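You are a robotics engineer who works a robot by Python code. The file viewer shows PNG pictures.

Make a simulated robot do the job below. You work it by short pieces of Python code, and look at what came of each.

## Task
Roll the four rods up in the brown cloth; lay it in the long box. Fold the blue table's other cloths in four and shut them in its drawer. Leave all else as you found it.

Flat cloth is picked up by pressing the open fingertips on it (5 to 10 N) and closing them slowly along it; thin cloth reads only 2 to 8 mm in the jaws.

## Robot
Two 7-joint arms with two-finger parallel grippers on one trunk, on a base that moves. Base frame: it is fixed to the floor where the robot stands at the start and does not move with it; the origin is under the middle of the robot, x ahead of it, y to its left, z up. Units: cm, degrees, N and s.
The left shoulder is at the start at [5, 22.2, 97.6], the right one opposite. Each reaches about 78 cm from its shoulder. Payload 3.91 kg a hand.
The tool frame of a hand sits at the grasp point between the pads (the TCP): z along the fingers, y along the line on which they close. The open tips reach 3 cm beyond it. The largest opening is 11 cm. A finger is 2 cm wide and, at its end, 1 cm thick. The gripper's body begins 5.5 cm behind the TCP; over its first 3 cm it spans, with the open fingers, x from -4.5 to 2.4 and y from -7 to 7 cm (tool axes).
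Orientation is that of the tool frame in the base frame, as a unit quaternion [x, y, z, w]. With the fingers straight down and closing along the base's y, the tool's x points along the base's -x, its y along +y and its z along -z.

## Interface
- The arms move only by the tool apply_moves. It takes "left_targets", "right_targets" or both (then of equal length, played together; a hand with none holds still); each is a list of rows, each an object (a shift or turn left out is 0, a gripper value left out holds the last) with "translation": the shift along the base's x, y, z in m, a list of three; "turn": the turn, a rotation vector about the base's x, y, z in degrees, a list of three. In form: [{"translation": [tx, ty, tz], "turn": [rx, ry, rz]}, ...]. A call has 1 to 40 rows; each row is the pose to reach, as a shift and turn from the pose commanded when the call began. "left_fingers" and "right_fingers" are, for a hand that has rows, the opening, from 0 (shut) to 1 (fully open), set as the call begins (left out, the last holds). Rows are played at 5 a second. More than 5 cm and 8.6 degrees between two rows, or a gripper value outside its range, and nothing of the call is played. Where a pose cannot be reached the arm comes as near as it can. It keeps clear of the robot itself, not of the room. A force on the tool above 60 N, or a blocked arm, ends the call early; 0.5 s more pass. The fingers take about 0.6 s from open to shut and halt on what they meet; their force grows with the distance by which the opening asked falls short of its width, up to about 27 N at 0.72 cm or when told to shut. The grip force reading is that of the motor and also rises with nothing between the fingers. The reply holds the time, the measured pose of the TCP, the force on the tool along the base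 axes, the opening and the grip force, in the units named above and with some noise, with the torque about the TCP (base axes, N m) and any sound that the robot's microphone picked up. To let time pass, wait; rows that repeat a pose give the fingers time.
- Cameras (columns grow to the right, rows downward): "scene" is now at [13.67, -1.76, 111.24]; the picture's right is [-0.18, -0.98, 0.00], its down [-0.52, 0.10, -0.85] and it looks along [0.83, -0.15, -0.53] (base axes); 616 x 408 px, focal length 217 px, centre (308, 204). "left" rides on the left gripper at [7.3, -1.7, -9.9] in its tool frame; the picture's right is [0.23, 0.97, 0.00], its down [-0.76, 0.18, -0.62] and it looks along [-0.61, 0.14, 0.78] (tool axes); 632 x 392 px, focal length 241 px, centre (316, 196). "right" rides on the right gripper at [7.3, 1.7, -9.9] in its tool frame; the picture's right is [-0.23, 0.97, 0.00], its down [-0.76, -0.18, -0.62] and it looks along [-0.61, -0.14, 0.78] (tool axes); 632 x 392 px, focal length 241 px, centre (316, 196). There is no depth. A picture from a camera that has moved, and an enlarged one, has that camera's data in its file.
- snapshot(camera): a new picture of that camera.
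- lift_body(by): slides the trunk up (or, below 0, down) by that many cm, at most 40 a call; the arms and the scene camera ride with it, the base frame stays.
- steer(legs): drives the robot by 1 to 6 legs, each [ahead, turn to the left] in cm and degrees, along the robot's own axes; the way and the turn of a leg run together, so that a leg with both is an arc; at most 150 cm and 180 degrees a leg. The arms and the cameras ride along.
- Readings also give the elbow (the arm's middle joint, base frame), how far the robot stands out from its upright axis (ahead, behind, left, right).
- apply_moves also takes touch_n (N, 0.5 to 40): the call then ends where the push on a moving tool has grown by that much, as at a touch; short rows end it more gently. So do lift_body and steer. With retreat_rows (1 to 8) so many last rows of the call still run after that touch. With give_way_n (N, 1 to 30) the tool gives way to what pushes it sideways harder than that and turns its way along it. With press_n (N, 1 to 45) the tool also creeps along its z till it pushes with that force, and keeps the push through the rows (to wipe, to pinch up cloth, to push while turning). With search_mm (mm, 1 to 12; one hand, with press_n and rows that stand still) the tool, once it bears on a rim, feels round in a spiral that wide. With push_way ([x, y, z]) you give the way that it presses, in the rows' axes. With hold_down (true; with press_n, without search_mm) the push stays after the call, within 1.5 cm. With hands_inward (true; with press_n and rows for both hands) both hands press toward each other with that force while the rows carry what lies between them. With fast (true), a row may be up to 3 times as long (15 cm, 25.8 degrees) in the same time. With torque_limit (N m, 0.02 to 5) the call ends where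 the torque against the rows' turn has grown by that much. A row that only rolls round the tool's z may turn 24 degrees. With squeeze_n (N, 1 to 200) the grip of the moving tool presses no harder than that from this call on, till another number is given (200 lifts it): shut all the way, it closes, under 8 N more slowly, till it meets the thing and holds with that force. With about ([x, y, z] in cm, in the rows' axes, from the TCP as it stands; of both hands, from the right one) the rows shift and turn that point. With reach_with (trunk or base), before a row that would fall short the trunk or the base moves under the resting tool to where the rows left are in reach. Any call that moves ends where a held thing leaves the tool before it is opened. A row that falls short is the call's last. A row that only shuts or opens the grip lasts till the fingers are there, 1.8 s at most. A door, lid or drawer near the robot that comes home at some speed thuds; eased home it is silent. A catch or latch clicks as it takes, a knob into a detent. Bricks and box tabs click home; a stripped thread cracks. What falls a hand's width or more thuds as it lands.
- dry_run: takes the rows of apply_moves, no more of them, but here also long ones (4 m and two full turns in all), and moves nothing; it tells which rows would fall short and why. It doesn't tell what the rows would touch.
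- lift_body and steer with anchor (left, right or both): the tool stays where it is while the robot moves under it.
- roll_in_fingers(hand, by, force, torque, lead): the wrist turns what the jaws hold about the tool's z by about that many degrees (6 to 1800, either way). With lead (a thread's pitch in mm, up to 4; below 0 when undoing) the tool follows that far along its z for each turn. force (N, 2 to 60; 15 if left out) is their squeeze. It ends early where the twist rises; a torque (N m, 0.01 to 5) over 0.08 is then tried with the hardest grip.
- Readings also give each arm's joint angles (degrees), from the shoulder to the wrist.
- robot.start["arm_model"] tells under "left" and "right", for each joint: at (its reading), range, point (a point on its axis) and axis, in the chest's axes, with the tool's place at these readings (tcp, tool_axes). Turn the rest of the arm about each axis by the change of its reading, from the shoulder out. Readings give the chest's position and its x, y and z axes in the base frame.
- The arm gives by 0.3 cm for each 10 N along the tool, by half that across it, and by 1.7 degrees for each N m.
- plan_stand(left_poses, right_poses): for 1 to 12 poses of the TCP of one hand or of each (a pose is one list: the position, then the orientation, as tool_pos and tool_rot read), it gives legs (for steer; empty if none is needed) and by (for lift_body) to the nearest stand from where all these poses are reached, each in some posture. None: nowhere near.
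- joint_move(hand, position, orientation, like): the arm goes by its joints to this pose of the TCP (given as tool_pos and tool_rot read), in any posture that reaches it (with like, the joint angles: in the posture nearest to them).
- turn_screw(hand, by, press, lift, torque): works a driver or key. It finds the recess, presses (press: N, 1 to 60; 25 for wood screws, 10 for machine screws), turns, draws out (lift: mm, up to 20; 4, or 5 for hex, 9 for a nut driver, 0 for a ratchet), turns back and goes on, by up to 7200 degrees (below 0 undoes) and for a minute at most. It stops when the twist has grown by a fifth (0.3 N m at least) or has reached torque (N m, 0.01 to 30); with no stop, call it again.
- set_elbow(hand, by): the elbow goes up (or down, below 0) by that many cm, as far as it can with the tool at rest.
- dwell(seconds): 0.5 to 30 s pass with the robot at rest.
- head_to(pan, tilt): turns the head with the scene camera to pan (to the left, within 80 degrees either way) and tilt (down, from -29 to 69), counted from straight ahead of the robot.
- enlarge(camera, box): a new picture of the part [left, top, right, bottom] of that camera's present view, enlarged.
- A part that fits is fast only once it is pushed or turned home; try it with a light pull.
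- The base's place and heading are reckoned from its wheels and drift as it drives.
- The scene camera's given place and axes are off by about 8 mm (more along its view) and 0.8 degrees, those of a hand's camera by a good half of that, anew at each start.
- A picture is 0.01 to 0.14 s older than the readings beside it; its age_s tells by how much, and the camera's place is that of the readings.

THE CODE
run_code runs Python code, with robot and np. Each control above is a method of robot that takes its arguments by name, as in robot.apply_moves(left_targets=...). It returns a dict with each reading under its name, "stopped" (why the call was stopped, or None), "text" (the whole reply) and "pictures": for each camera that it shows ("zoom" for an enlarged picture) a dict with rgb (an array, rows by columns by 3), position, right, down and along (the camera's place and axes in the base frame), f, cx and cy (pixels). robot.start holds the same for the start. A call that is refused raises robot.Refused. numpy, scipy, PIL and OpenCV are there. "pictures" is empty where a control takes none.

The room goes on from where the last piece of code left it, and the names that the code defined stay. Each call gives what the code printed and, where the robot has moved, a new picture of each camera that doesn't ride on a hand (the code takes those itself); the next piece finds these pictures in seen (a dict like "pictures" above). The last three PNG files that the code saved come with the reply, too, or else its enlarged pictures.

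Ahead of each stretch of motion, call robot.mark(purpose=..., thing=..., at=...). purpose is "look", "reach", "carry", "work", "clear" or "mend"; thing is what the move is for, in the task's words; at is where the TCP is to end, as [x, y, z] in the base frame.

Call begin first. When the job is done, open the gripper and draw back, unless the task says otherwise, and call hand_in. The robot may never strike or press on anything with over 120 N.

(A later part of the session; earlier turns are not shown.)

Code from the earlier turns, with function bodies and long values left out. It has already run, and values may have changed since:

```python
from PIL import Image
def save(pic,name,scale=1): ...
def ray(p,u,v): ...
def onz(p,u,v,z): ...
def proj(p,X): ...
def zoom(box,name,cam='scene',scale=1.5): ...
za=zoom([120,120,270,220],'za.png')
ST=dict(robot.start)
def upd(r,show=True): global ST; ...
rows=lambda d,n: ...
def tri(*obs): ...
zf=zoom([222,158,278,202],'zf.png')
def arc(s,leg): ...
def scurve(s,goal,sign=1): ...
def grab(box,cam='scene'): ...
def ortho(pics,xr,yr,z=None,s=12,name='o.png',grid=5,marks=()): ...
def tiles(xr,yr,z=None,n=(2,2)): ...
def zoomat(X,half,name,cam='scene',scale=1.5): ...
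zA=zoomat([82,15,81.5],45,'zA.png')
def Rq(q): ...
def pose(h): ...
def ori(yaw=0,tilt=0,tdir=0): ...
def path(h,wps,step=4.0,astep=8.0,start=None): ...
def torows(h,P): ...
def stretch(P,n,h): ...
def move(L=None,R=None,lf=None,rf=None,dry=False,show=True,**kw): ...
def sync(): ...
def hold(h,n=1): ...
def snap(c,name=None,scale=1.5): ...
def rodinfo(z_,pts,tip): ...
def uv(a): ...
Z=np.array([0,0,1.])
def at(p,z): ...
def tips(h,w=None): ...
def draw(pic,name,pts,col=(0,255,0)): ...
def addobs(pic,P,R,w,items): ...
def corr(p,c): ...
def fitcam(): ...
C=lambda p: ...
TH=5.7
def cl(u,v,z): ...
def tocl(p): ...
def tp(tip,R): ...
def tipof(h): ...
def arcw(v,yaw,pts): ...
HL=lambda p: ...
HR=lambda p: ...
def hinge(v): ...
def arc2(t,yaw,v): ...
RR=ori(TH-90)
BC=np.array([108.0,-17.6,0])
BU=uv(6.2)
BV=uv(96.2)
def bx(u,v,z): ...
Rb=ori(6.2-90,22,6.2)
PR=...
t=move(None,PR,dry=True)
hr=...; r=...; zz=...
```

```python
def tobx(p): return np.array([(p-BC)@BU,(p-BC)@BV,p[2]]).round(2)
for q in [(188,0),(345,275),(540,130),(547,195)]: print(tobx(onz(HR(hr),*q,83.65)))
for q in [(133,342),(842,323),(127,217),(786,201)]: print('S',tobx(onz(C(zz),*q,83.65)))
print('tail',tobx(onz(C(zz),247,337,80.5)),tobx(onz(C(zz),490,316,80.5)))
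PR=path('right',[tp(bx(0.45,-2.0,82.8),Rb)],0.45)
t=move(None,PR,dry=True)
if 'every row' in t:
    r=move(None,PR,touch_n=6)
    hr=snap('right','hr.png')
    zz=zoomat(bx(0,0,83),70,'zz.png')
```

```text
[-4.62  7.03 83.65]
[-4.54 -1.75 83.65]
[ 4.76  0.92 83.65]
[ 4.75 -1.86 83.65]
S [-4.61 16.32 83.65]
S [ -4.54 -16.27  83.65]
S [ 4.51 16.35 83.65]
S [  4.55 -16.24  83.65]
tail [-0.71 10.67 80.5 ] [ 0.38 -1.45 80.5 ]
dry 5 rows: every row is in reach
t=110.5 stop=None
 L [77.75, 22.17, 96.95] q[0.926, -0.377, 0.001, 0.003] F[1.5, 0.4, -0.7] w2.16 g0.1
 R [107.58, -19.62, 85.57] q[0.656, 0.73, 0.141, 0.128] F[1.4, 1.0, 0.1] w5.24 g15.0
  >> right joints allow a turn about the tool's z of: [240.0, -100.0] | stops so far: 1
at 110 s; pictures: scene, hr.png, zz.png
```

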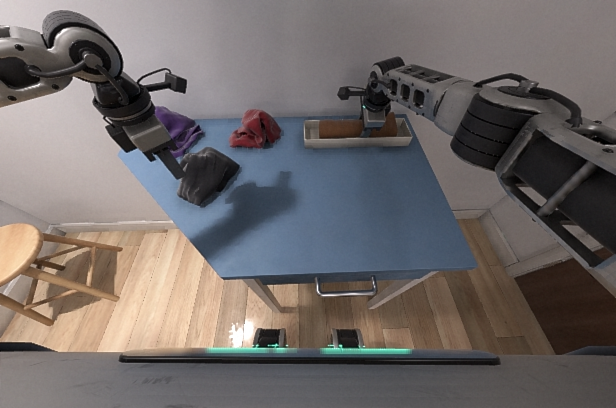

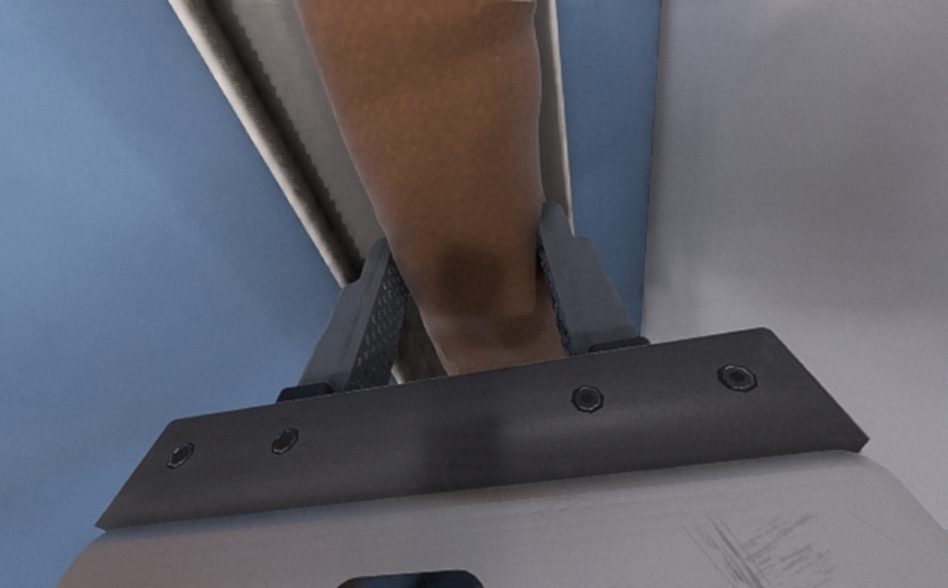

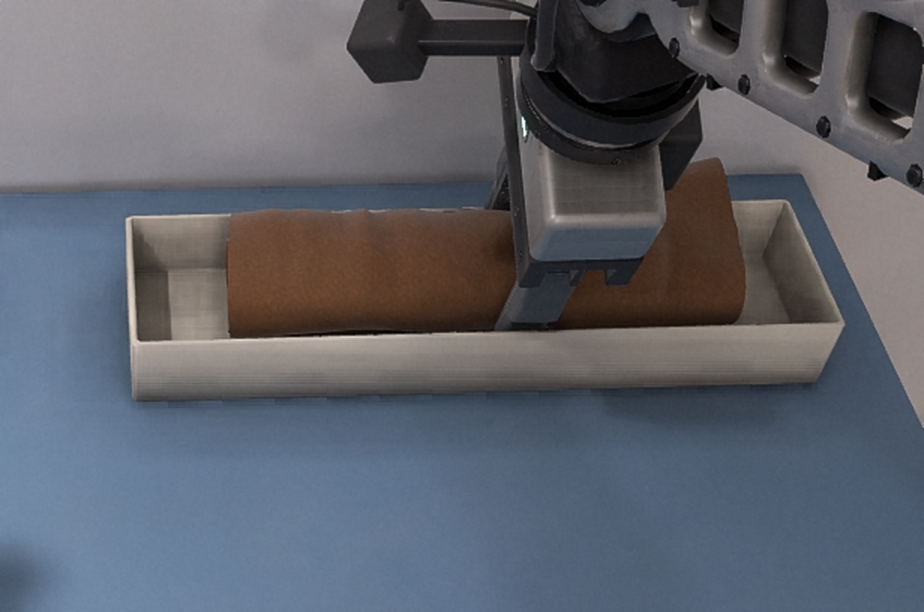

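```python
z1=zoom([220,0,420,130],'z1.png','right'); z2=zoom([250,160,420,270],'z2.png','right'); z3=zoomat(bx(0,-10,84),25,'z3.png')
```

```text
at 110 s; pictures: z1.png, z2.png, z3.png
```

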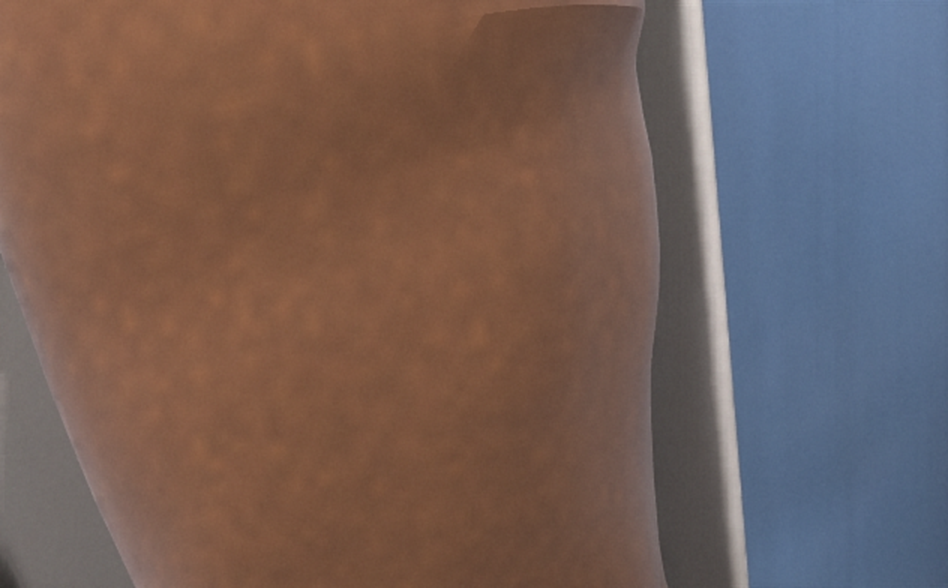

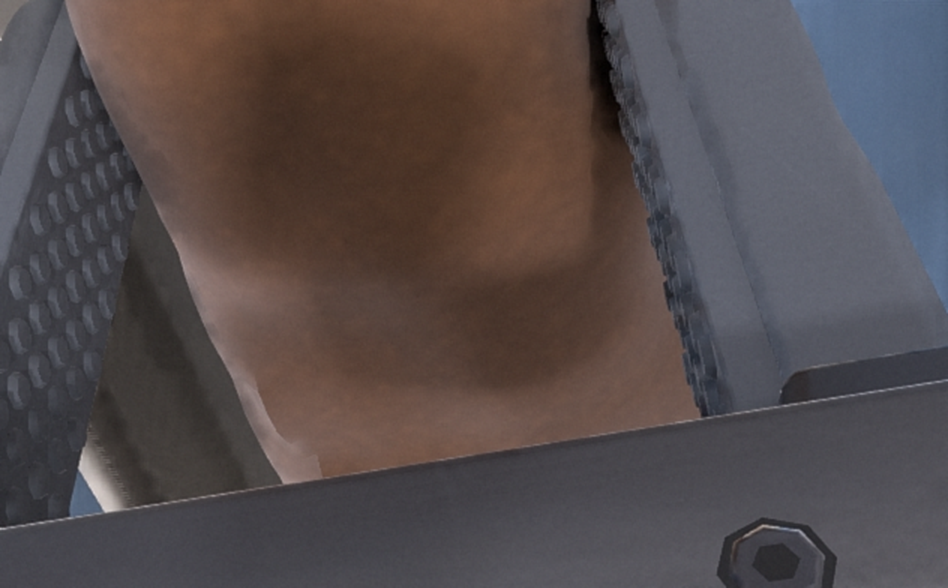

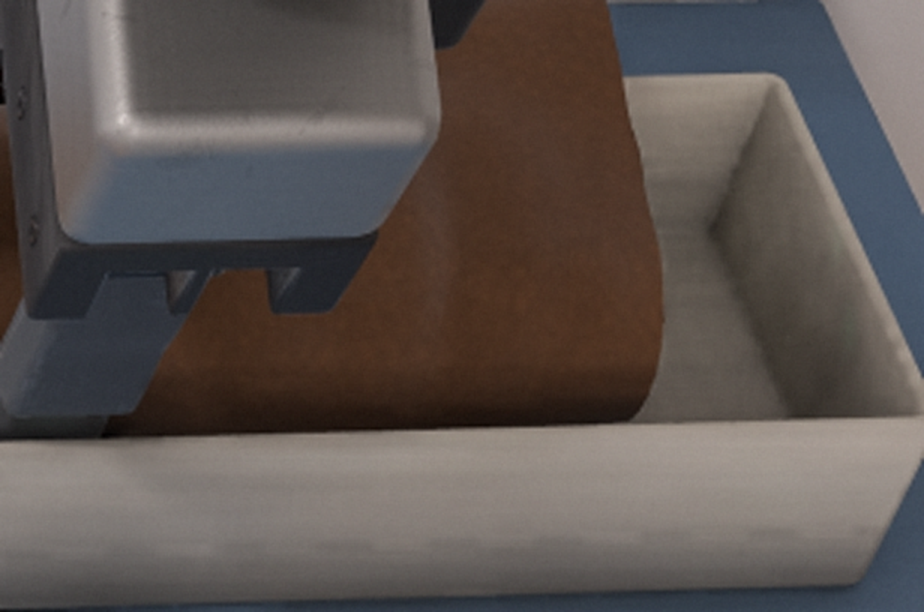

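```python
robot.mark(purpose='mend',thing='brown cloth',at=list(bx(-0.7,-2,85.6)))
PR=path('right',[tp(bx(0.3,-2.0,86),Rb)+(1.6,),tp(bx(-2,-2.0,88.5),Rb)+(1.6,),tp(bx(-6.3,-2.0,88.5),Rb)+(1.5,),tp(bx(-5.6,-2.0,87.0),Rb)+(0.8,),tp(bx(-3.6,-2.0,86.1),Rb)+(0.8,),tp(bx(-0.5,-2.0,85.3),Rb)+(0.8,)])
t=move(None,PR,dry=True)
if 'every row' in t:
    r=move(None,PR)
    hr=snap('right','hr.png')
    zz=zoomat(bx(0,0,83),70,'zz.png')
```

```text
dry 20 rows: every row is in reach
t=114.9 stop=None
 L [77.76, 22.18, 96.93] q[0.926, -0.377, 0.001, 0.003] F[1.5, 0.5, -0.8] w2.16 g0.0
 R [106.64, -19.74, 88.05] q[0.655, 0.73, 0.143, 0.129] F[1.3, 0.1, -0.3] w5.24 g15.1
  >> right joints allow a turn about the tool's z of: [240.0, -110.0] | stops so far: 1
at 115 s; pictures: scene, hr.png, zz.png
```

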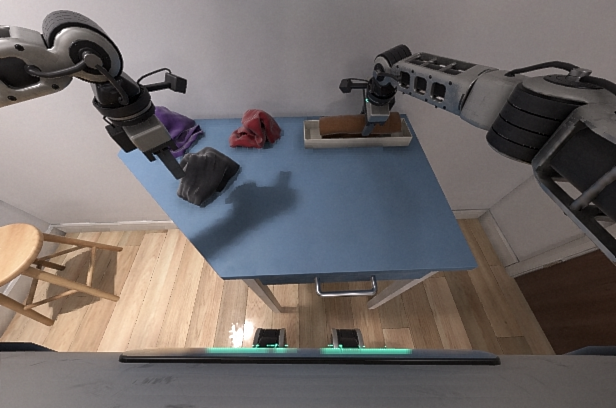

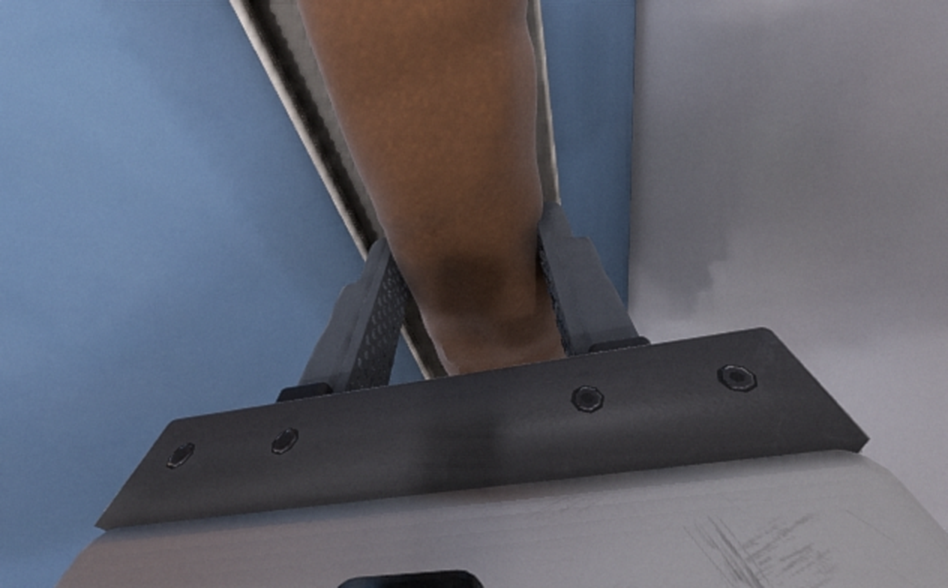

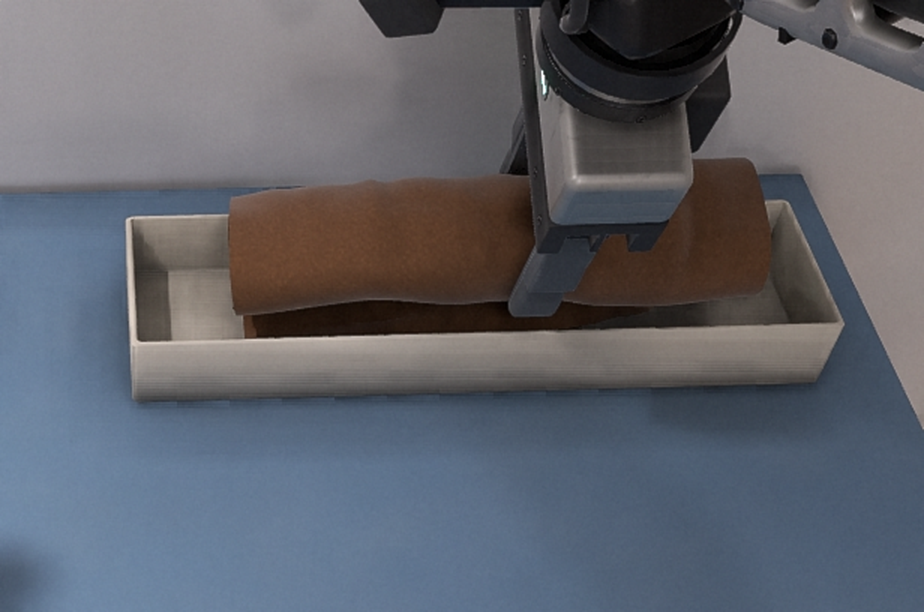

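```python
robot.mark(purpose='carry',thing='brown cloth',at=list(bx(-0.7,-2,85.4)))
PR=path('right',[tp(bx(0.9,-2.0,84.6),Rb)+(0.6,),tp(bx(0.8,-2.0,83.6),Rb)+(0.5,),tp(bx(0.55,-2.0,82.6),Rb)+(0.5,)])
t=move(None,PR,dry=True)
if 'every row' in t:
    r=move(None,PR,touch_n=6)
    hr=snap('right','hr.png')
    zz=zoomat(bx(0,0,83),70,'zz.png')
```

```text
dry 9 rows: every row is in reach
t=117.4 stop=None
 L [77.75, 22.17, 96.94] q[0.926, -0.377, 0.001, 0.003] F[1.6, 0.4, -0.7] w2.16 g0.0
 R [107.64, -19.63, 85.38] q[0.656, 0.73, 0.144, 0.129] F[1.7, -0.1, -0.5] w5.24 g14.9
  >> right joints allow a turn about the tool's z of: [240.0, -100.0] | stops so far: 1
at 117 s; pictures: scene, hr.png, zz.png
```

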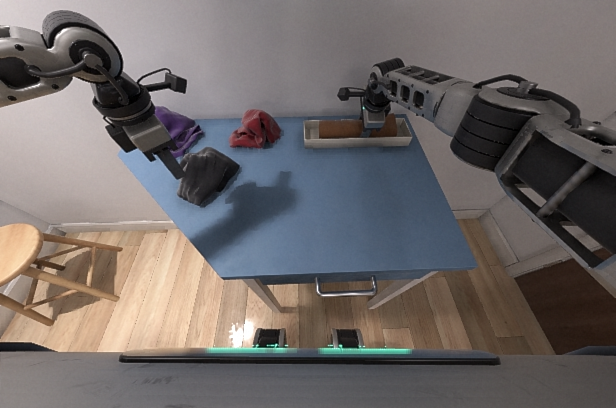

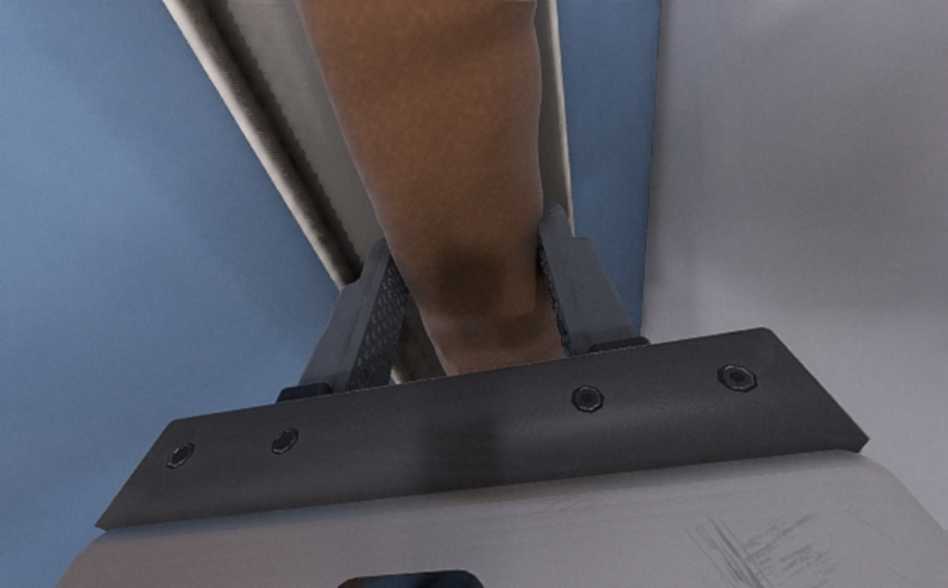

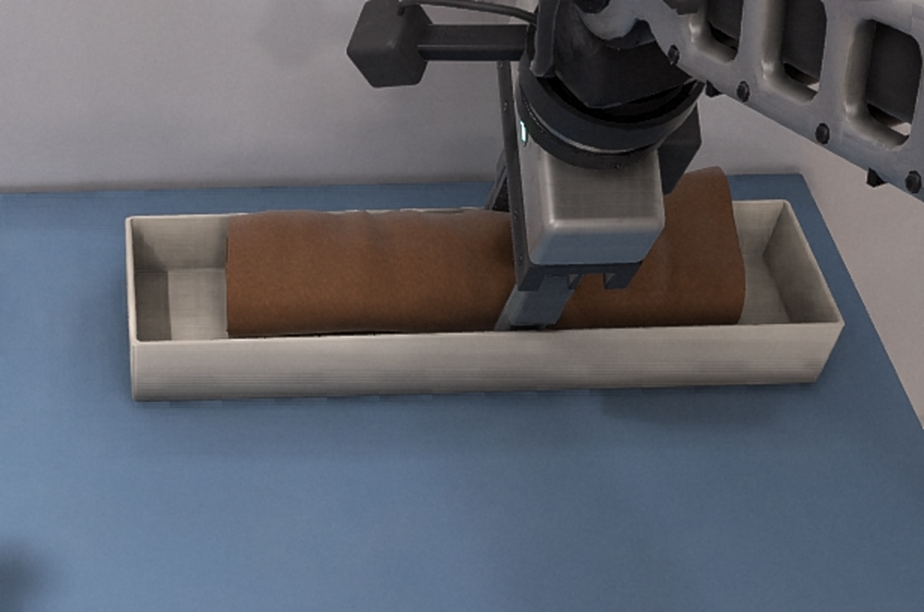

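```python
robot.mark(purpose='clear',thing='brown cloth',at=list(bx(-3,-4,91)))
r=move(None,[tp(bx(0.75,-2.0,82.7),Rb)]*2,rf=0.57)
d=-Rb.apply([0,0,1])
PR=path('right',[tp(bx(0.75,-2.0,82.7)+4*d,Rb)+(1.3,),tp(bx(-1.5,-4,90),Rb)+(2.5,)])
r=move(None,PR)
hr=snap('right','hr.png')
zz=zoomat(bx(0,0,83),70,'zz.png')
```

```text
t=118.0 stop=None
 L [77.74, 22.19, 96.94] q[0.926, -0.377, 0.001, 0.003] F[1.5, 0.5, -0.6] w2.16 g0.0
 R [107.84, -19.61, 85.49] q[0.656, 0.73, 0.144, 0.129] F[1.0, 1.1, -0.3] w6.24 g0.0
  >> right joints allow a turn about the tool's z of: [240.0, -90.0] | stops so far: 1
t=119.7 stop=None
 L [77.74, 22.17, 96.94] q[0.926, -0.377, 0.001, 0.003] F[1.5, 0.7, -0.9] w2.16 g0.1
 R [105.84, -21.91, 92.76] q[0.656, 0.73, 0.143, 0.13] F[0.3, 1.3, 0.0] w6.24 g0.0
  >> right joints allow a turn about the tool's z of: [240.0, -110.0] | stops so far: 1
at 120 s; pictures: scene, hr.png, zz.png
```

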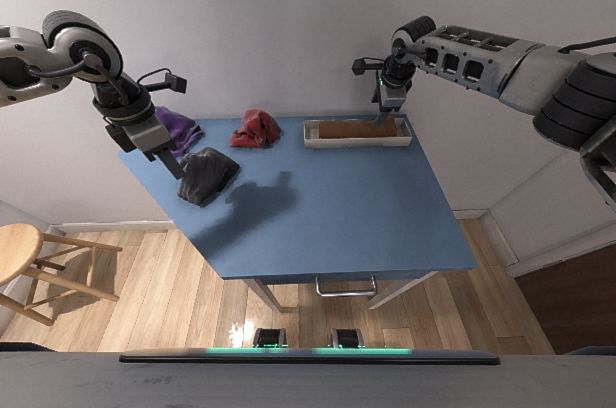

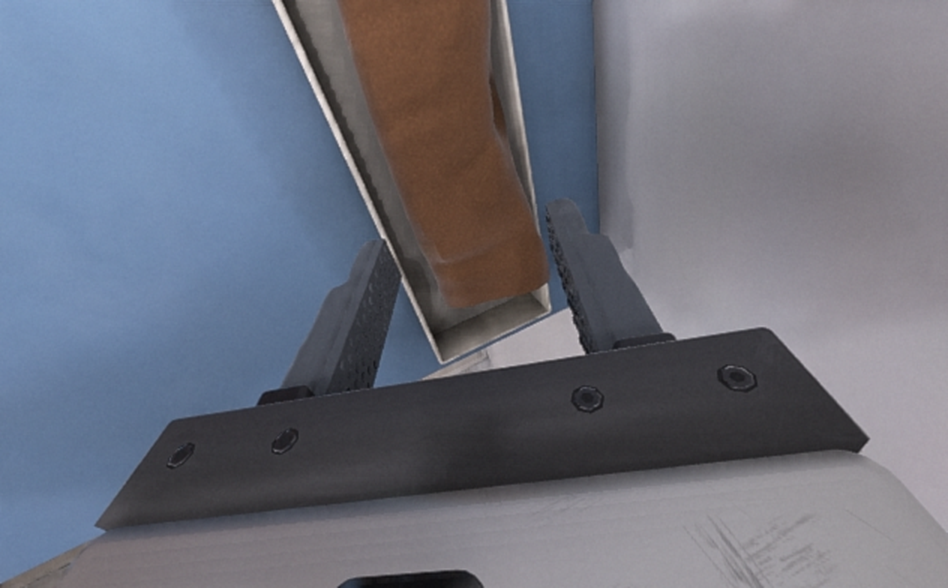

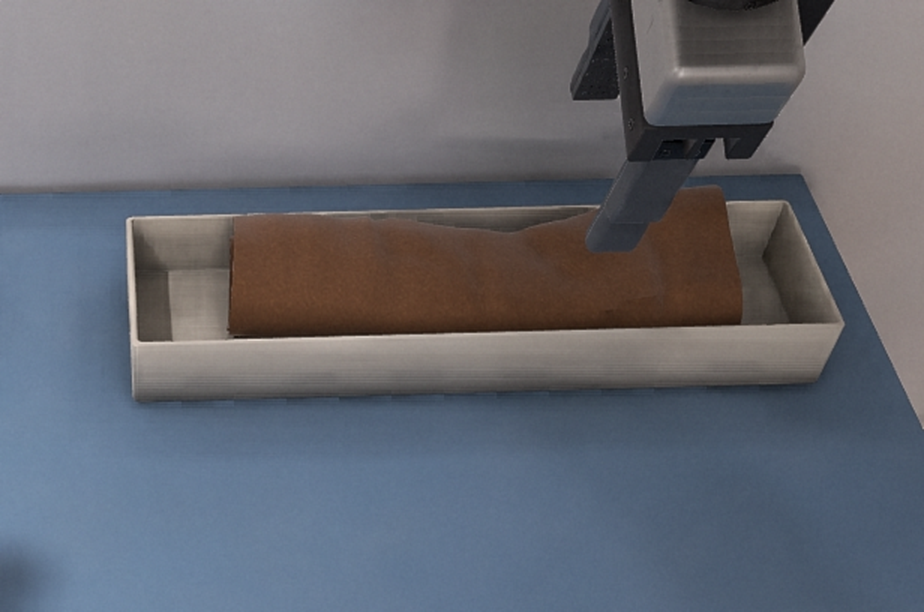

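```python
X,e=tri((C(zz),722,188),(HR(hr),546,284)); print(tobx(X),e)
X,e=tri((C(zz),741,300),(HR(hr),452,306)); print(tobx(X),e)
X,e=tri((C(zz),518,232),(HR(hr),492,95)); print(tobx(X),e)
z1=zoom([220,0,420,130],'z1.png','right'); z2=zoom([240,110,420,250],'z2.png','right'); z3=zoomat(bx(0,10,83),22,'z3.png')
```

```text
[  4.4  -12.68  84.58] 0.01
[ -2.12 -12.33  83.07] 0.09
[ 3.12 -1.54 83.43] 1.12
at 120 s; pictures: z1.png, z2.png, z3.png
```

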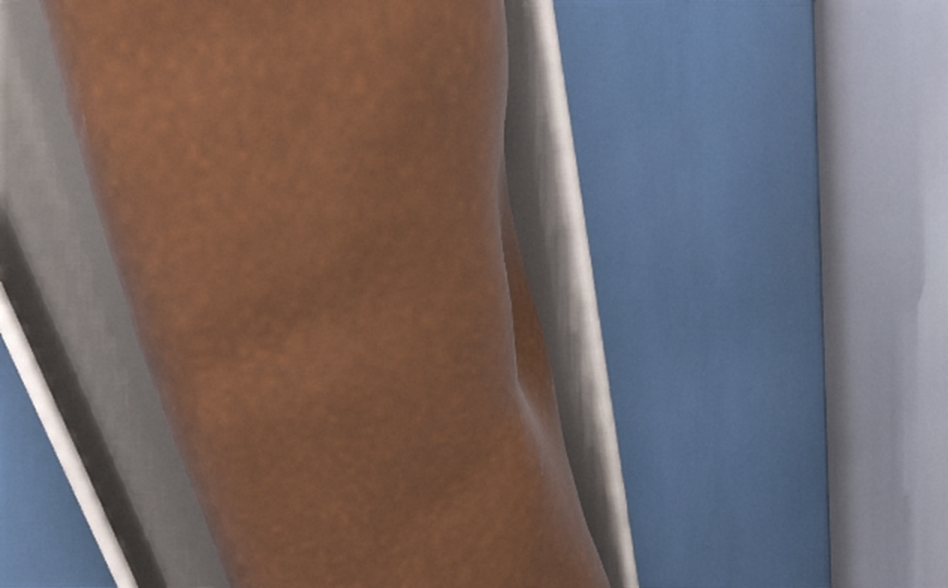

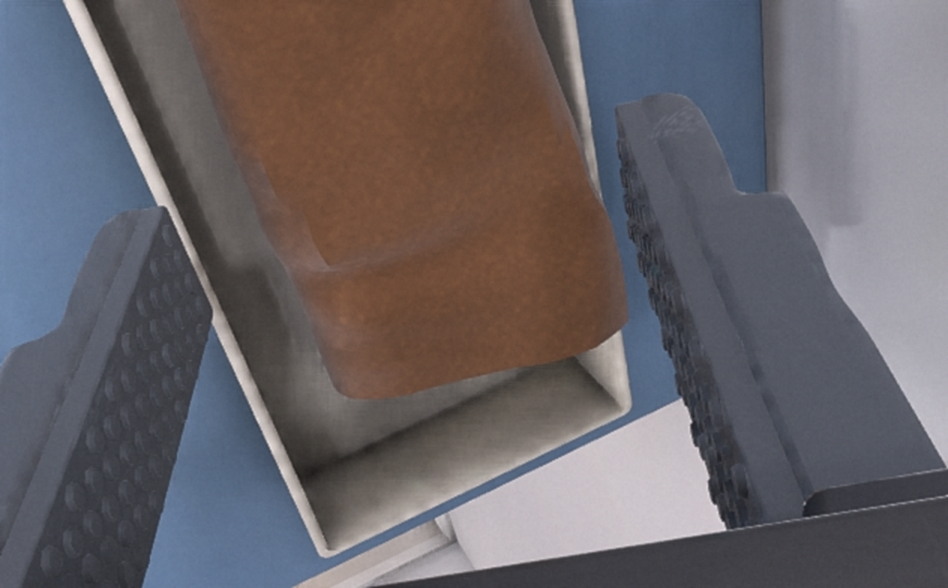

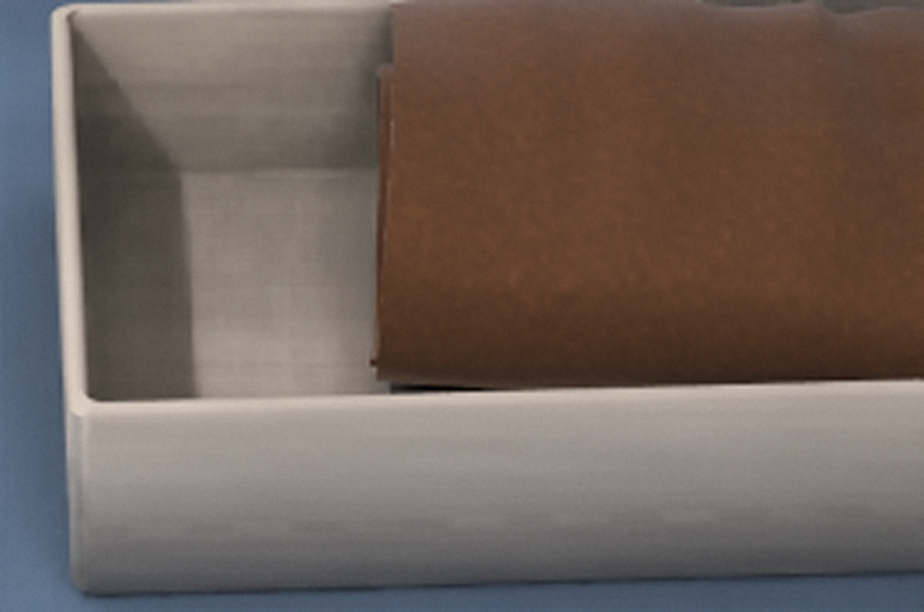

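```python
Rc=ori(6.2-90,30,6.2)
PR=path('right',[tp(bx(2.4,-10.2,86.5),Rc)+(3,),tp(bx(2.4,-10.2,84.5),Rc)+(1,),tp(bx(2.2,-10.2,82.2),Rc)+(0.8,)])
t=move(None,PR,dry=True)
if 'every row' in t:
    robot.mark(purpose='work',thing='brown cloth',at=list(PR[-1][0]))
    r=move(None,PR,rf=0.05)
    robot.mark(purpose='clear',thing='brown cloth',at=list(bx(-3,-9,91)))
    r=move(None,path('right',[tp(bx(0.5,-10.2,86),Rc)+(2,),tp(bx(-2,-8,90),ori(6.2-90,24,6.2))]))
    hr=snap('right','hr.png')
    zz=zoomat(bx(0,0,83),70,'zz.png')
```

```text
dry 8 rows: every row is in reach
t=121.7 stop=None
 L [77.74, 22.17, 96.95] q[0.926, -0.377, 0.002, 0.003] F[1.1, 1.0, -0.3] w2.16 g0.1
 R [109.84, -27.72, 84.85] q[0.645, 0.718, 0.196, 0.173] F[1.4, 0.9, 2.0] w1.72 g0.6
  >> right joints allow a turn about the tool's z of: [250.0, -90.0] | stops so far: 1
t=123.2 stop=None
 L [77.75, 22.17, 96.94] q[0.926, -0.377, 0.001, 0.003] F[1.2, 1.2, -0.5] w2.16 g0.0
 R [105.72, -25.92, 92.75] q[0.653, 0.728, 0.155, 0.14] F[0.6, 1.6, -0.2] w0.6 g0.0
  >> right joints allow a turn about the tool's z of: [240.0, -110.0] | stops so far: 1
at 123 s; pictures: scene, hr.png, zz.png
```

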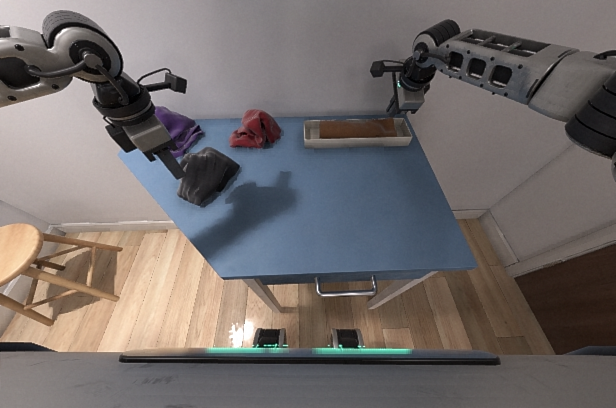

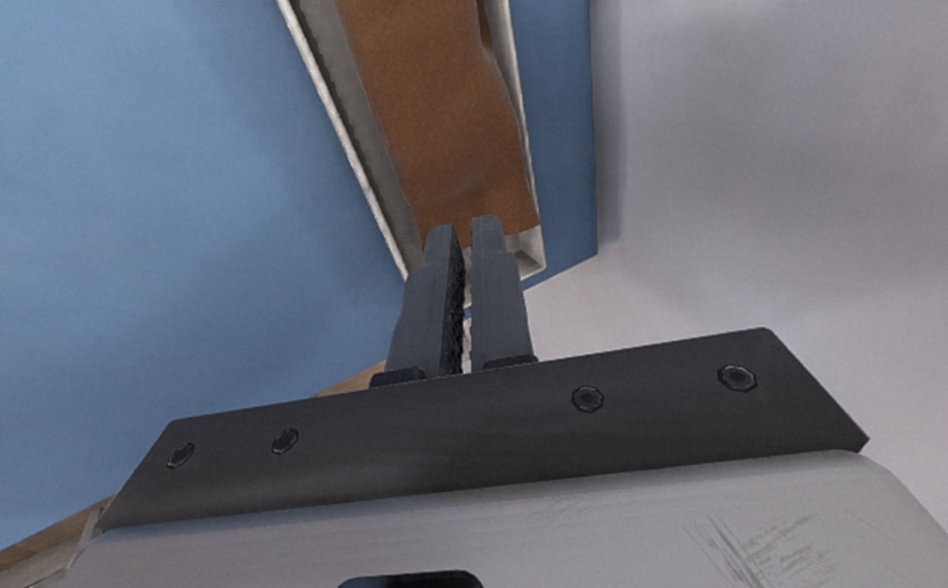

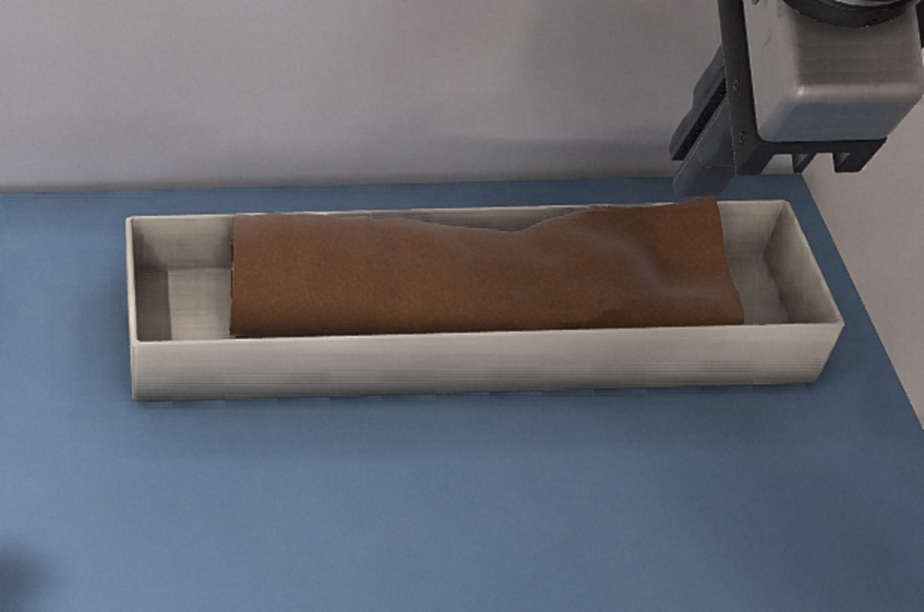

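```python
k1=zoomat([87,24,83],48,'k1.png',scale=2)
k2=zoom([120,0,340,136],'k2.png','left',scale=1.5)
print(ST['left_tool_pos'])
```

```text
[77.75, 22.17, 96.94]
at 123 s; pictures: k1.png, k2.png
```

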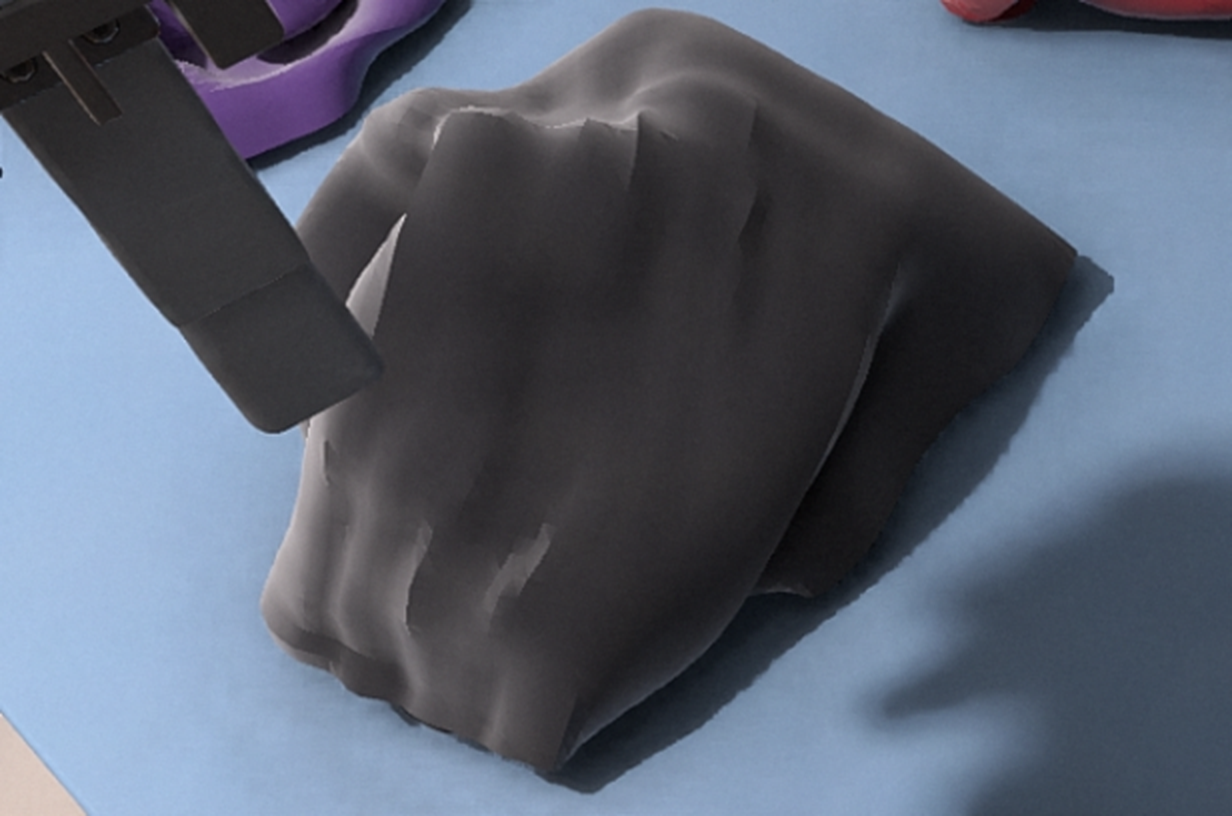

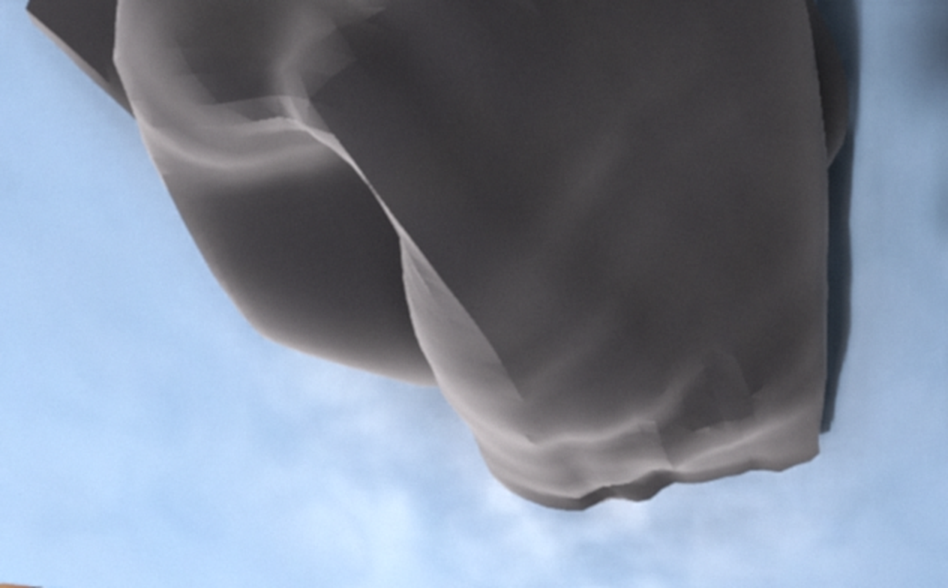

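```python
print('right pt',tri((C(k1),1076,255),(C(za),624,255),(C(zf),751,275),(C(zA),0,0)) if False else tri((C(k1),1076,255),(C(za),624,255),(C(zf),751,275)))
print('shadow',onz(C(k1),1113,283,80))
print('near pt',tri((C(k1),553,769),(C(zf),418,561),(HL(k2),819,453)))
print('side pt',tri((C(k1),812,596),(C(zf),590,470)))
print('top',tri((C(k1),445,115),(C(zf),365,120),(HL(k2),295,115)))
for z in (80.3,82,84): print('far pt',onz(HL(k2),27,10,z))
```

```text
right pt (array([92.18, 16.15, 81.08]), 0.12)
shadow [92.29458445 15.59151148 80.        ]
near pt (array([77.93, 23.39, 80.95]), 0.4)
side pt (array([82.51, 19.38, 80.8 ]), 0.01)
top (array([87.78, 25.65, 88.91]), 0.36)
far pt [93.3347136  32.75391383 80.3       ]
far pt [92.76293756 31.85289665 82.        ]
far pt [92.09025986 30.79287645 84.        ]
at 123 s; pictures: none, as the robot has not moved
```

```python
K=np.array([92.2,16.15,81.1])
RL=ori(125)
PL=path('left',[tp([88,14,92],RL),tp(at(K-1.5*uv(125),85.5),RL)+(3,)])
PR=path('right',[tp(cl(20,-24,97),ori(TH-120,10,TH))])
t=move(PL,PR,dry=True)
if 'every row' in t:
    robot.mark(purpose='reach',thing='black cloth',at=list(at(K,83.3)))
    r=move(PL,PR,lf=0.45,rf=0.6,squeeze_n=200)
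    hl=snap('left','hl.png')
    k2=zoom([220,80,420,220],'k2.png','left',scale=1.5)
```

```text
dry 7 rows: every row is in reach
t=125.1 stop=None
 L [93.03, 14.86, 88.43] q[0.886, -0.464, 0.001, 0.002] F[-0.6, 0.2, 1.3] w4.96 g0.0
 R [87.91, -25.1, 99.98] q[0.837, 0.54, 0.08, 0.041] F[1.1, 1.4, -0.7] w6.64 g0.0
  >> left joints allow a turn about the tool's z of: [150.0, -190.0] | right joints allow a turn about the tool's z of: [180.0, -160.0] | stops so far: 1
at 125 s; pictures: scene, hl.png, k2.png
```

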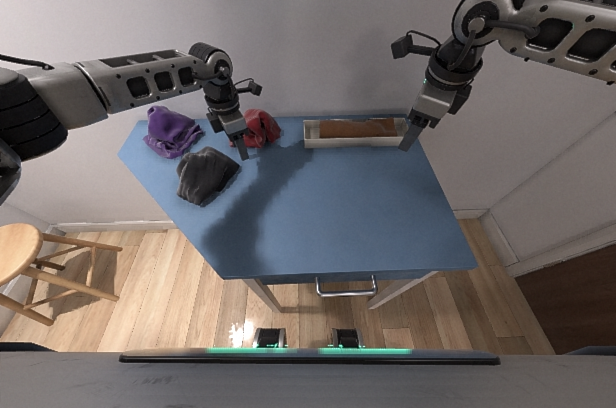

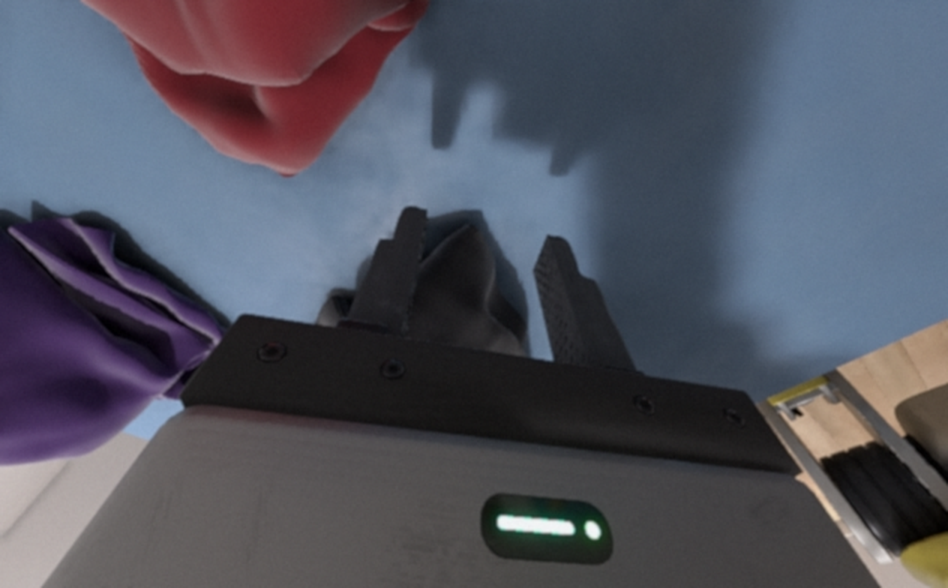

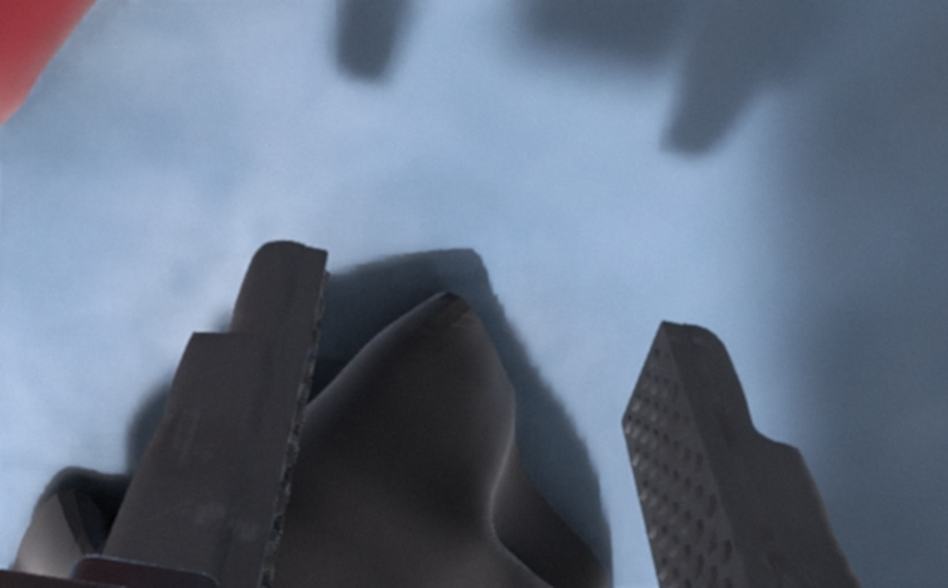

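```python
def bright(name,g=0.55,lo=15,hi=150):
    a=np.asarray(Image.open(name).convert('RGB')).astype(float); a=np.clip((a-lo)/(hi-lo),0,1)**g
    Image.fromarray((a*255).astype('uint8')).save(name)
k3=zoomat([86,19,81.5],26,'k3.png'); bright('k3.png',0.75,20,130)
k4=zoom([270,125,380,245],'k4.png','left',scale=1.5); bright('k4.png',0.75,15,120)
hr=snap('right','hr.png')
```

```text
at 125 s; pictures: k3.png, k4.png, hr.png
```

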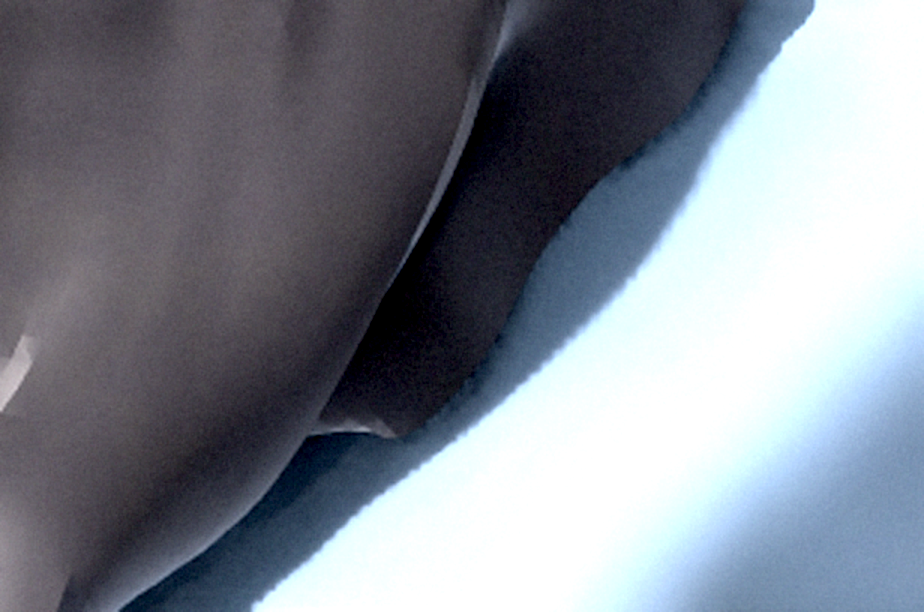

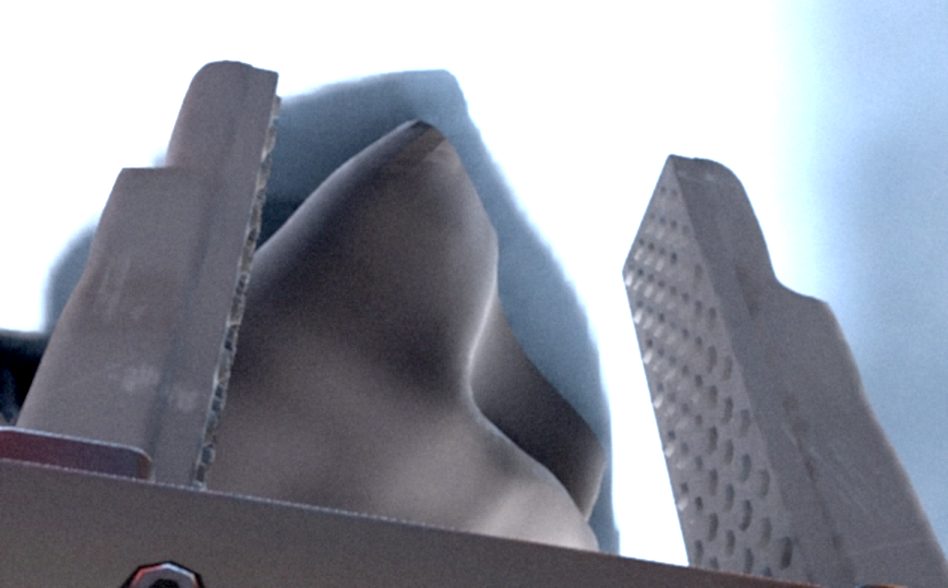

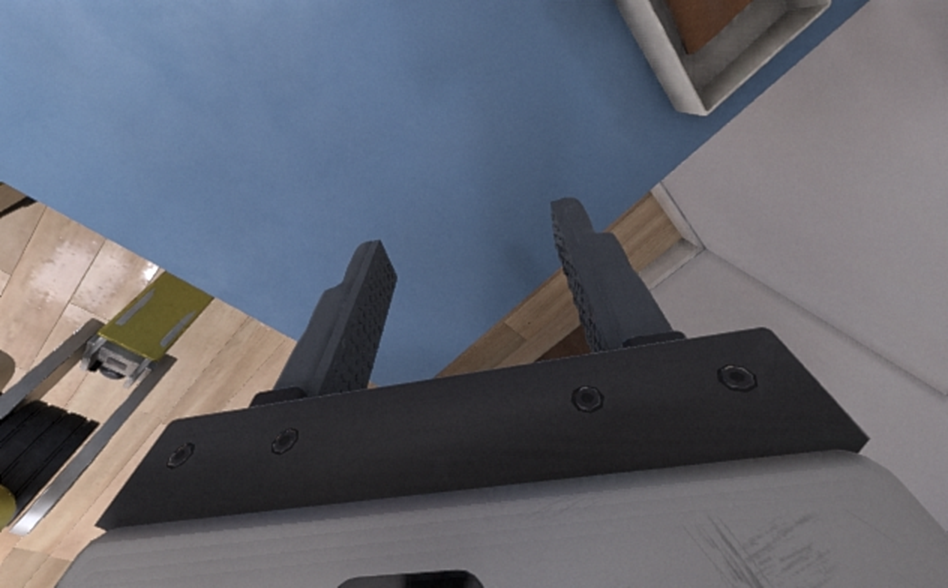

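```python
g=at(K+1.9*uv(128),80.3)
r=move(path('left',[tp(at(g,83.5),RL)+(3,),tp(g,RL)+(1.2,)]),None)
r=move(hold('left',3),None,lf=0,squeeze_n=200)
hl=snap('left','hl.png')
```

```text
t=126.5 stop=None
 L [91.01, 17.66, 83.27] q[0.886, -0.463, 0.002, 0.001] F[-0.5, 2.5, 1.7] w4.96 g0.0
 R [87.97, -25.08, 99.95] q[0.836, 0.542, 0.079, 0.041] F[1.3, 1.4, -0.5] w6.64 g0.1
  >> left joints allow a turn about the tool's z of: [140.0, -190.0] | stops so far: 1
t=128.9 stop=None
 L [91.0, 17.65, 83.28] q[0.886, -0.463, 0.001, 0.0] F[-0.1, 2.0, 1.3] w0.44 g27.5
 R [87.97, -25.09, 99.95] q[0.836, 0.542, 0.079, 0.041] F[1.3, 1.3, -0.5] w6.64 g0.0
  >> left joints allow a turn about the tool's z of: [140.0, -190.0] | stops so far: 1
at 129 s; pictures: scene, hl.png
```

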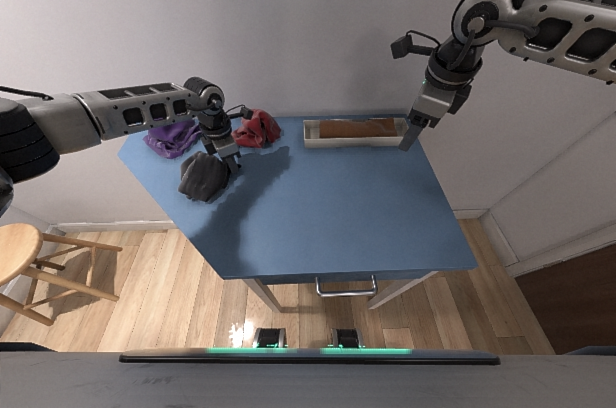

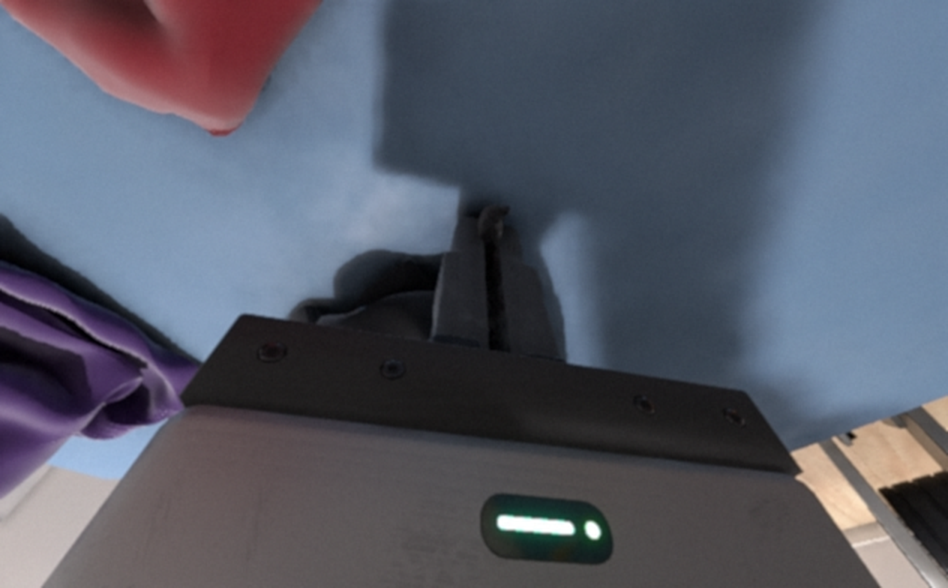

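```python
PL=path('left',[tp([90,15,86],RL)+(3,),tp([86,7,102],RL),tp([82,0,117],ori(125,25,-55))])
t=move(PL,None,dry=True)
if 'every row' in t:
    robot.mark(purpose='work',thing='black cloth',at=list(PL[-1][0]))
    r=move(PL,None)
    zz=zoomat([82,0,99],150,'zz.png',scale=2); bright('zz.png',0.8,10,190)
```

```text
dry 13 rows: every row is in reach
t=132.0 stop=None
 L [81.25, 1.03, 119.73] q[0.866, -0.45, 0.194, 0.102] F[0.0, 0.6, -1.6] w0.44 g27.4
 R [87.98, -25.08, 99.95] q[0.836, 0.541, 0.079, 0.041] F[-0.1, 0.6, 0.0] w6.64 g0.1
  >> left joints allow a turn about the tool's z of: [180.0, -160.0] | stops so far: 1
at 132 s; pictures: scene, zz.png
```

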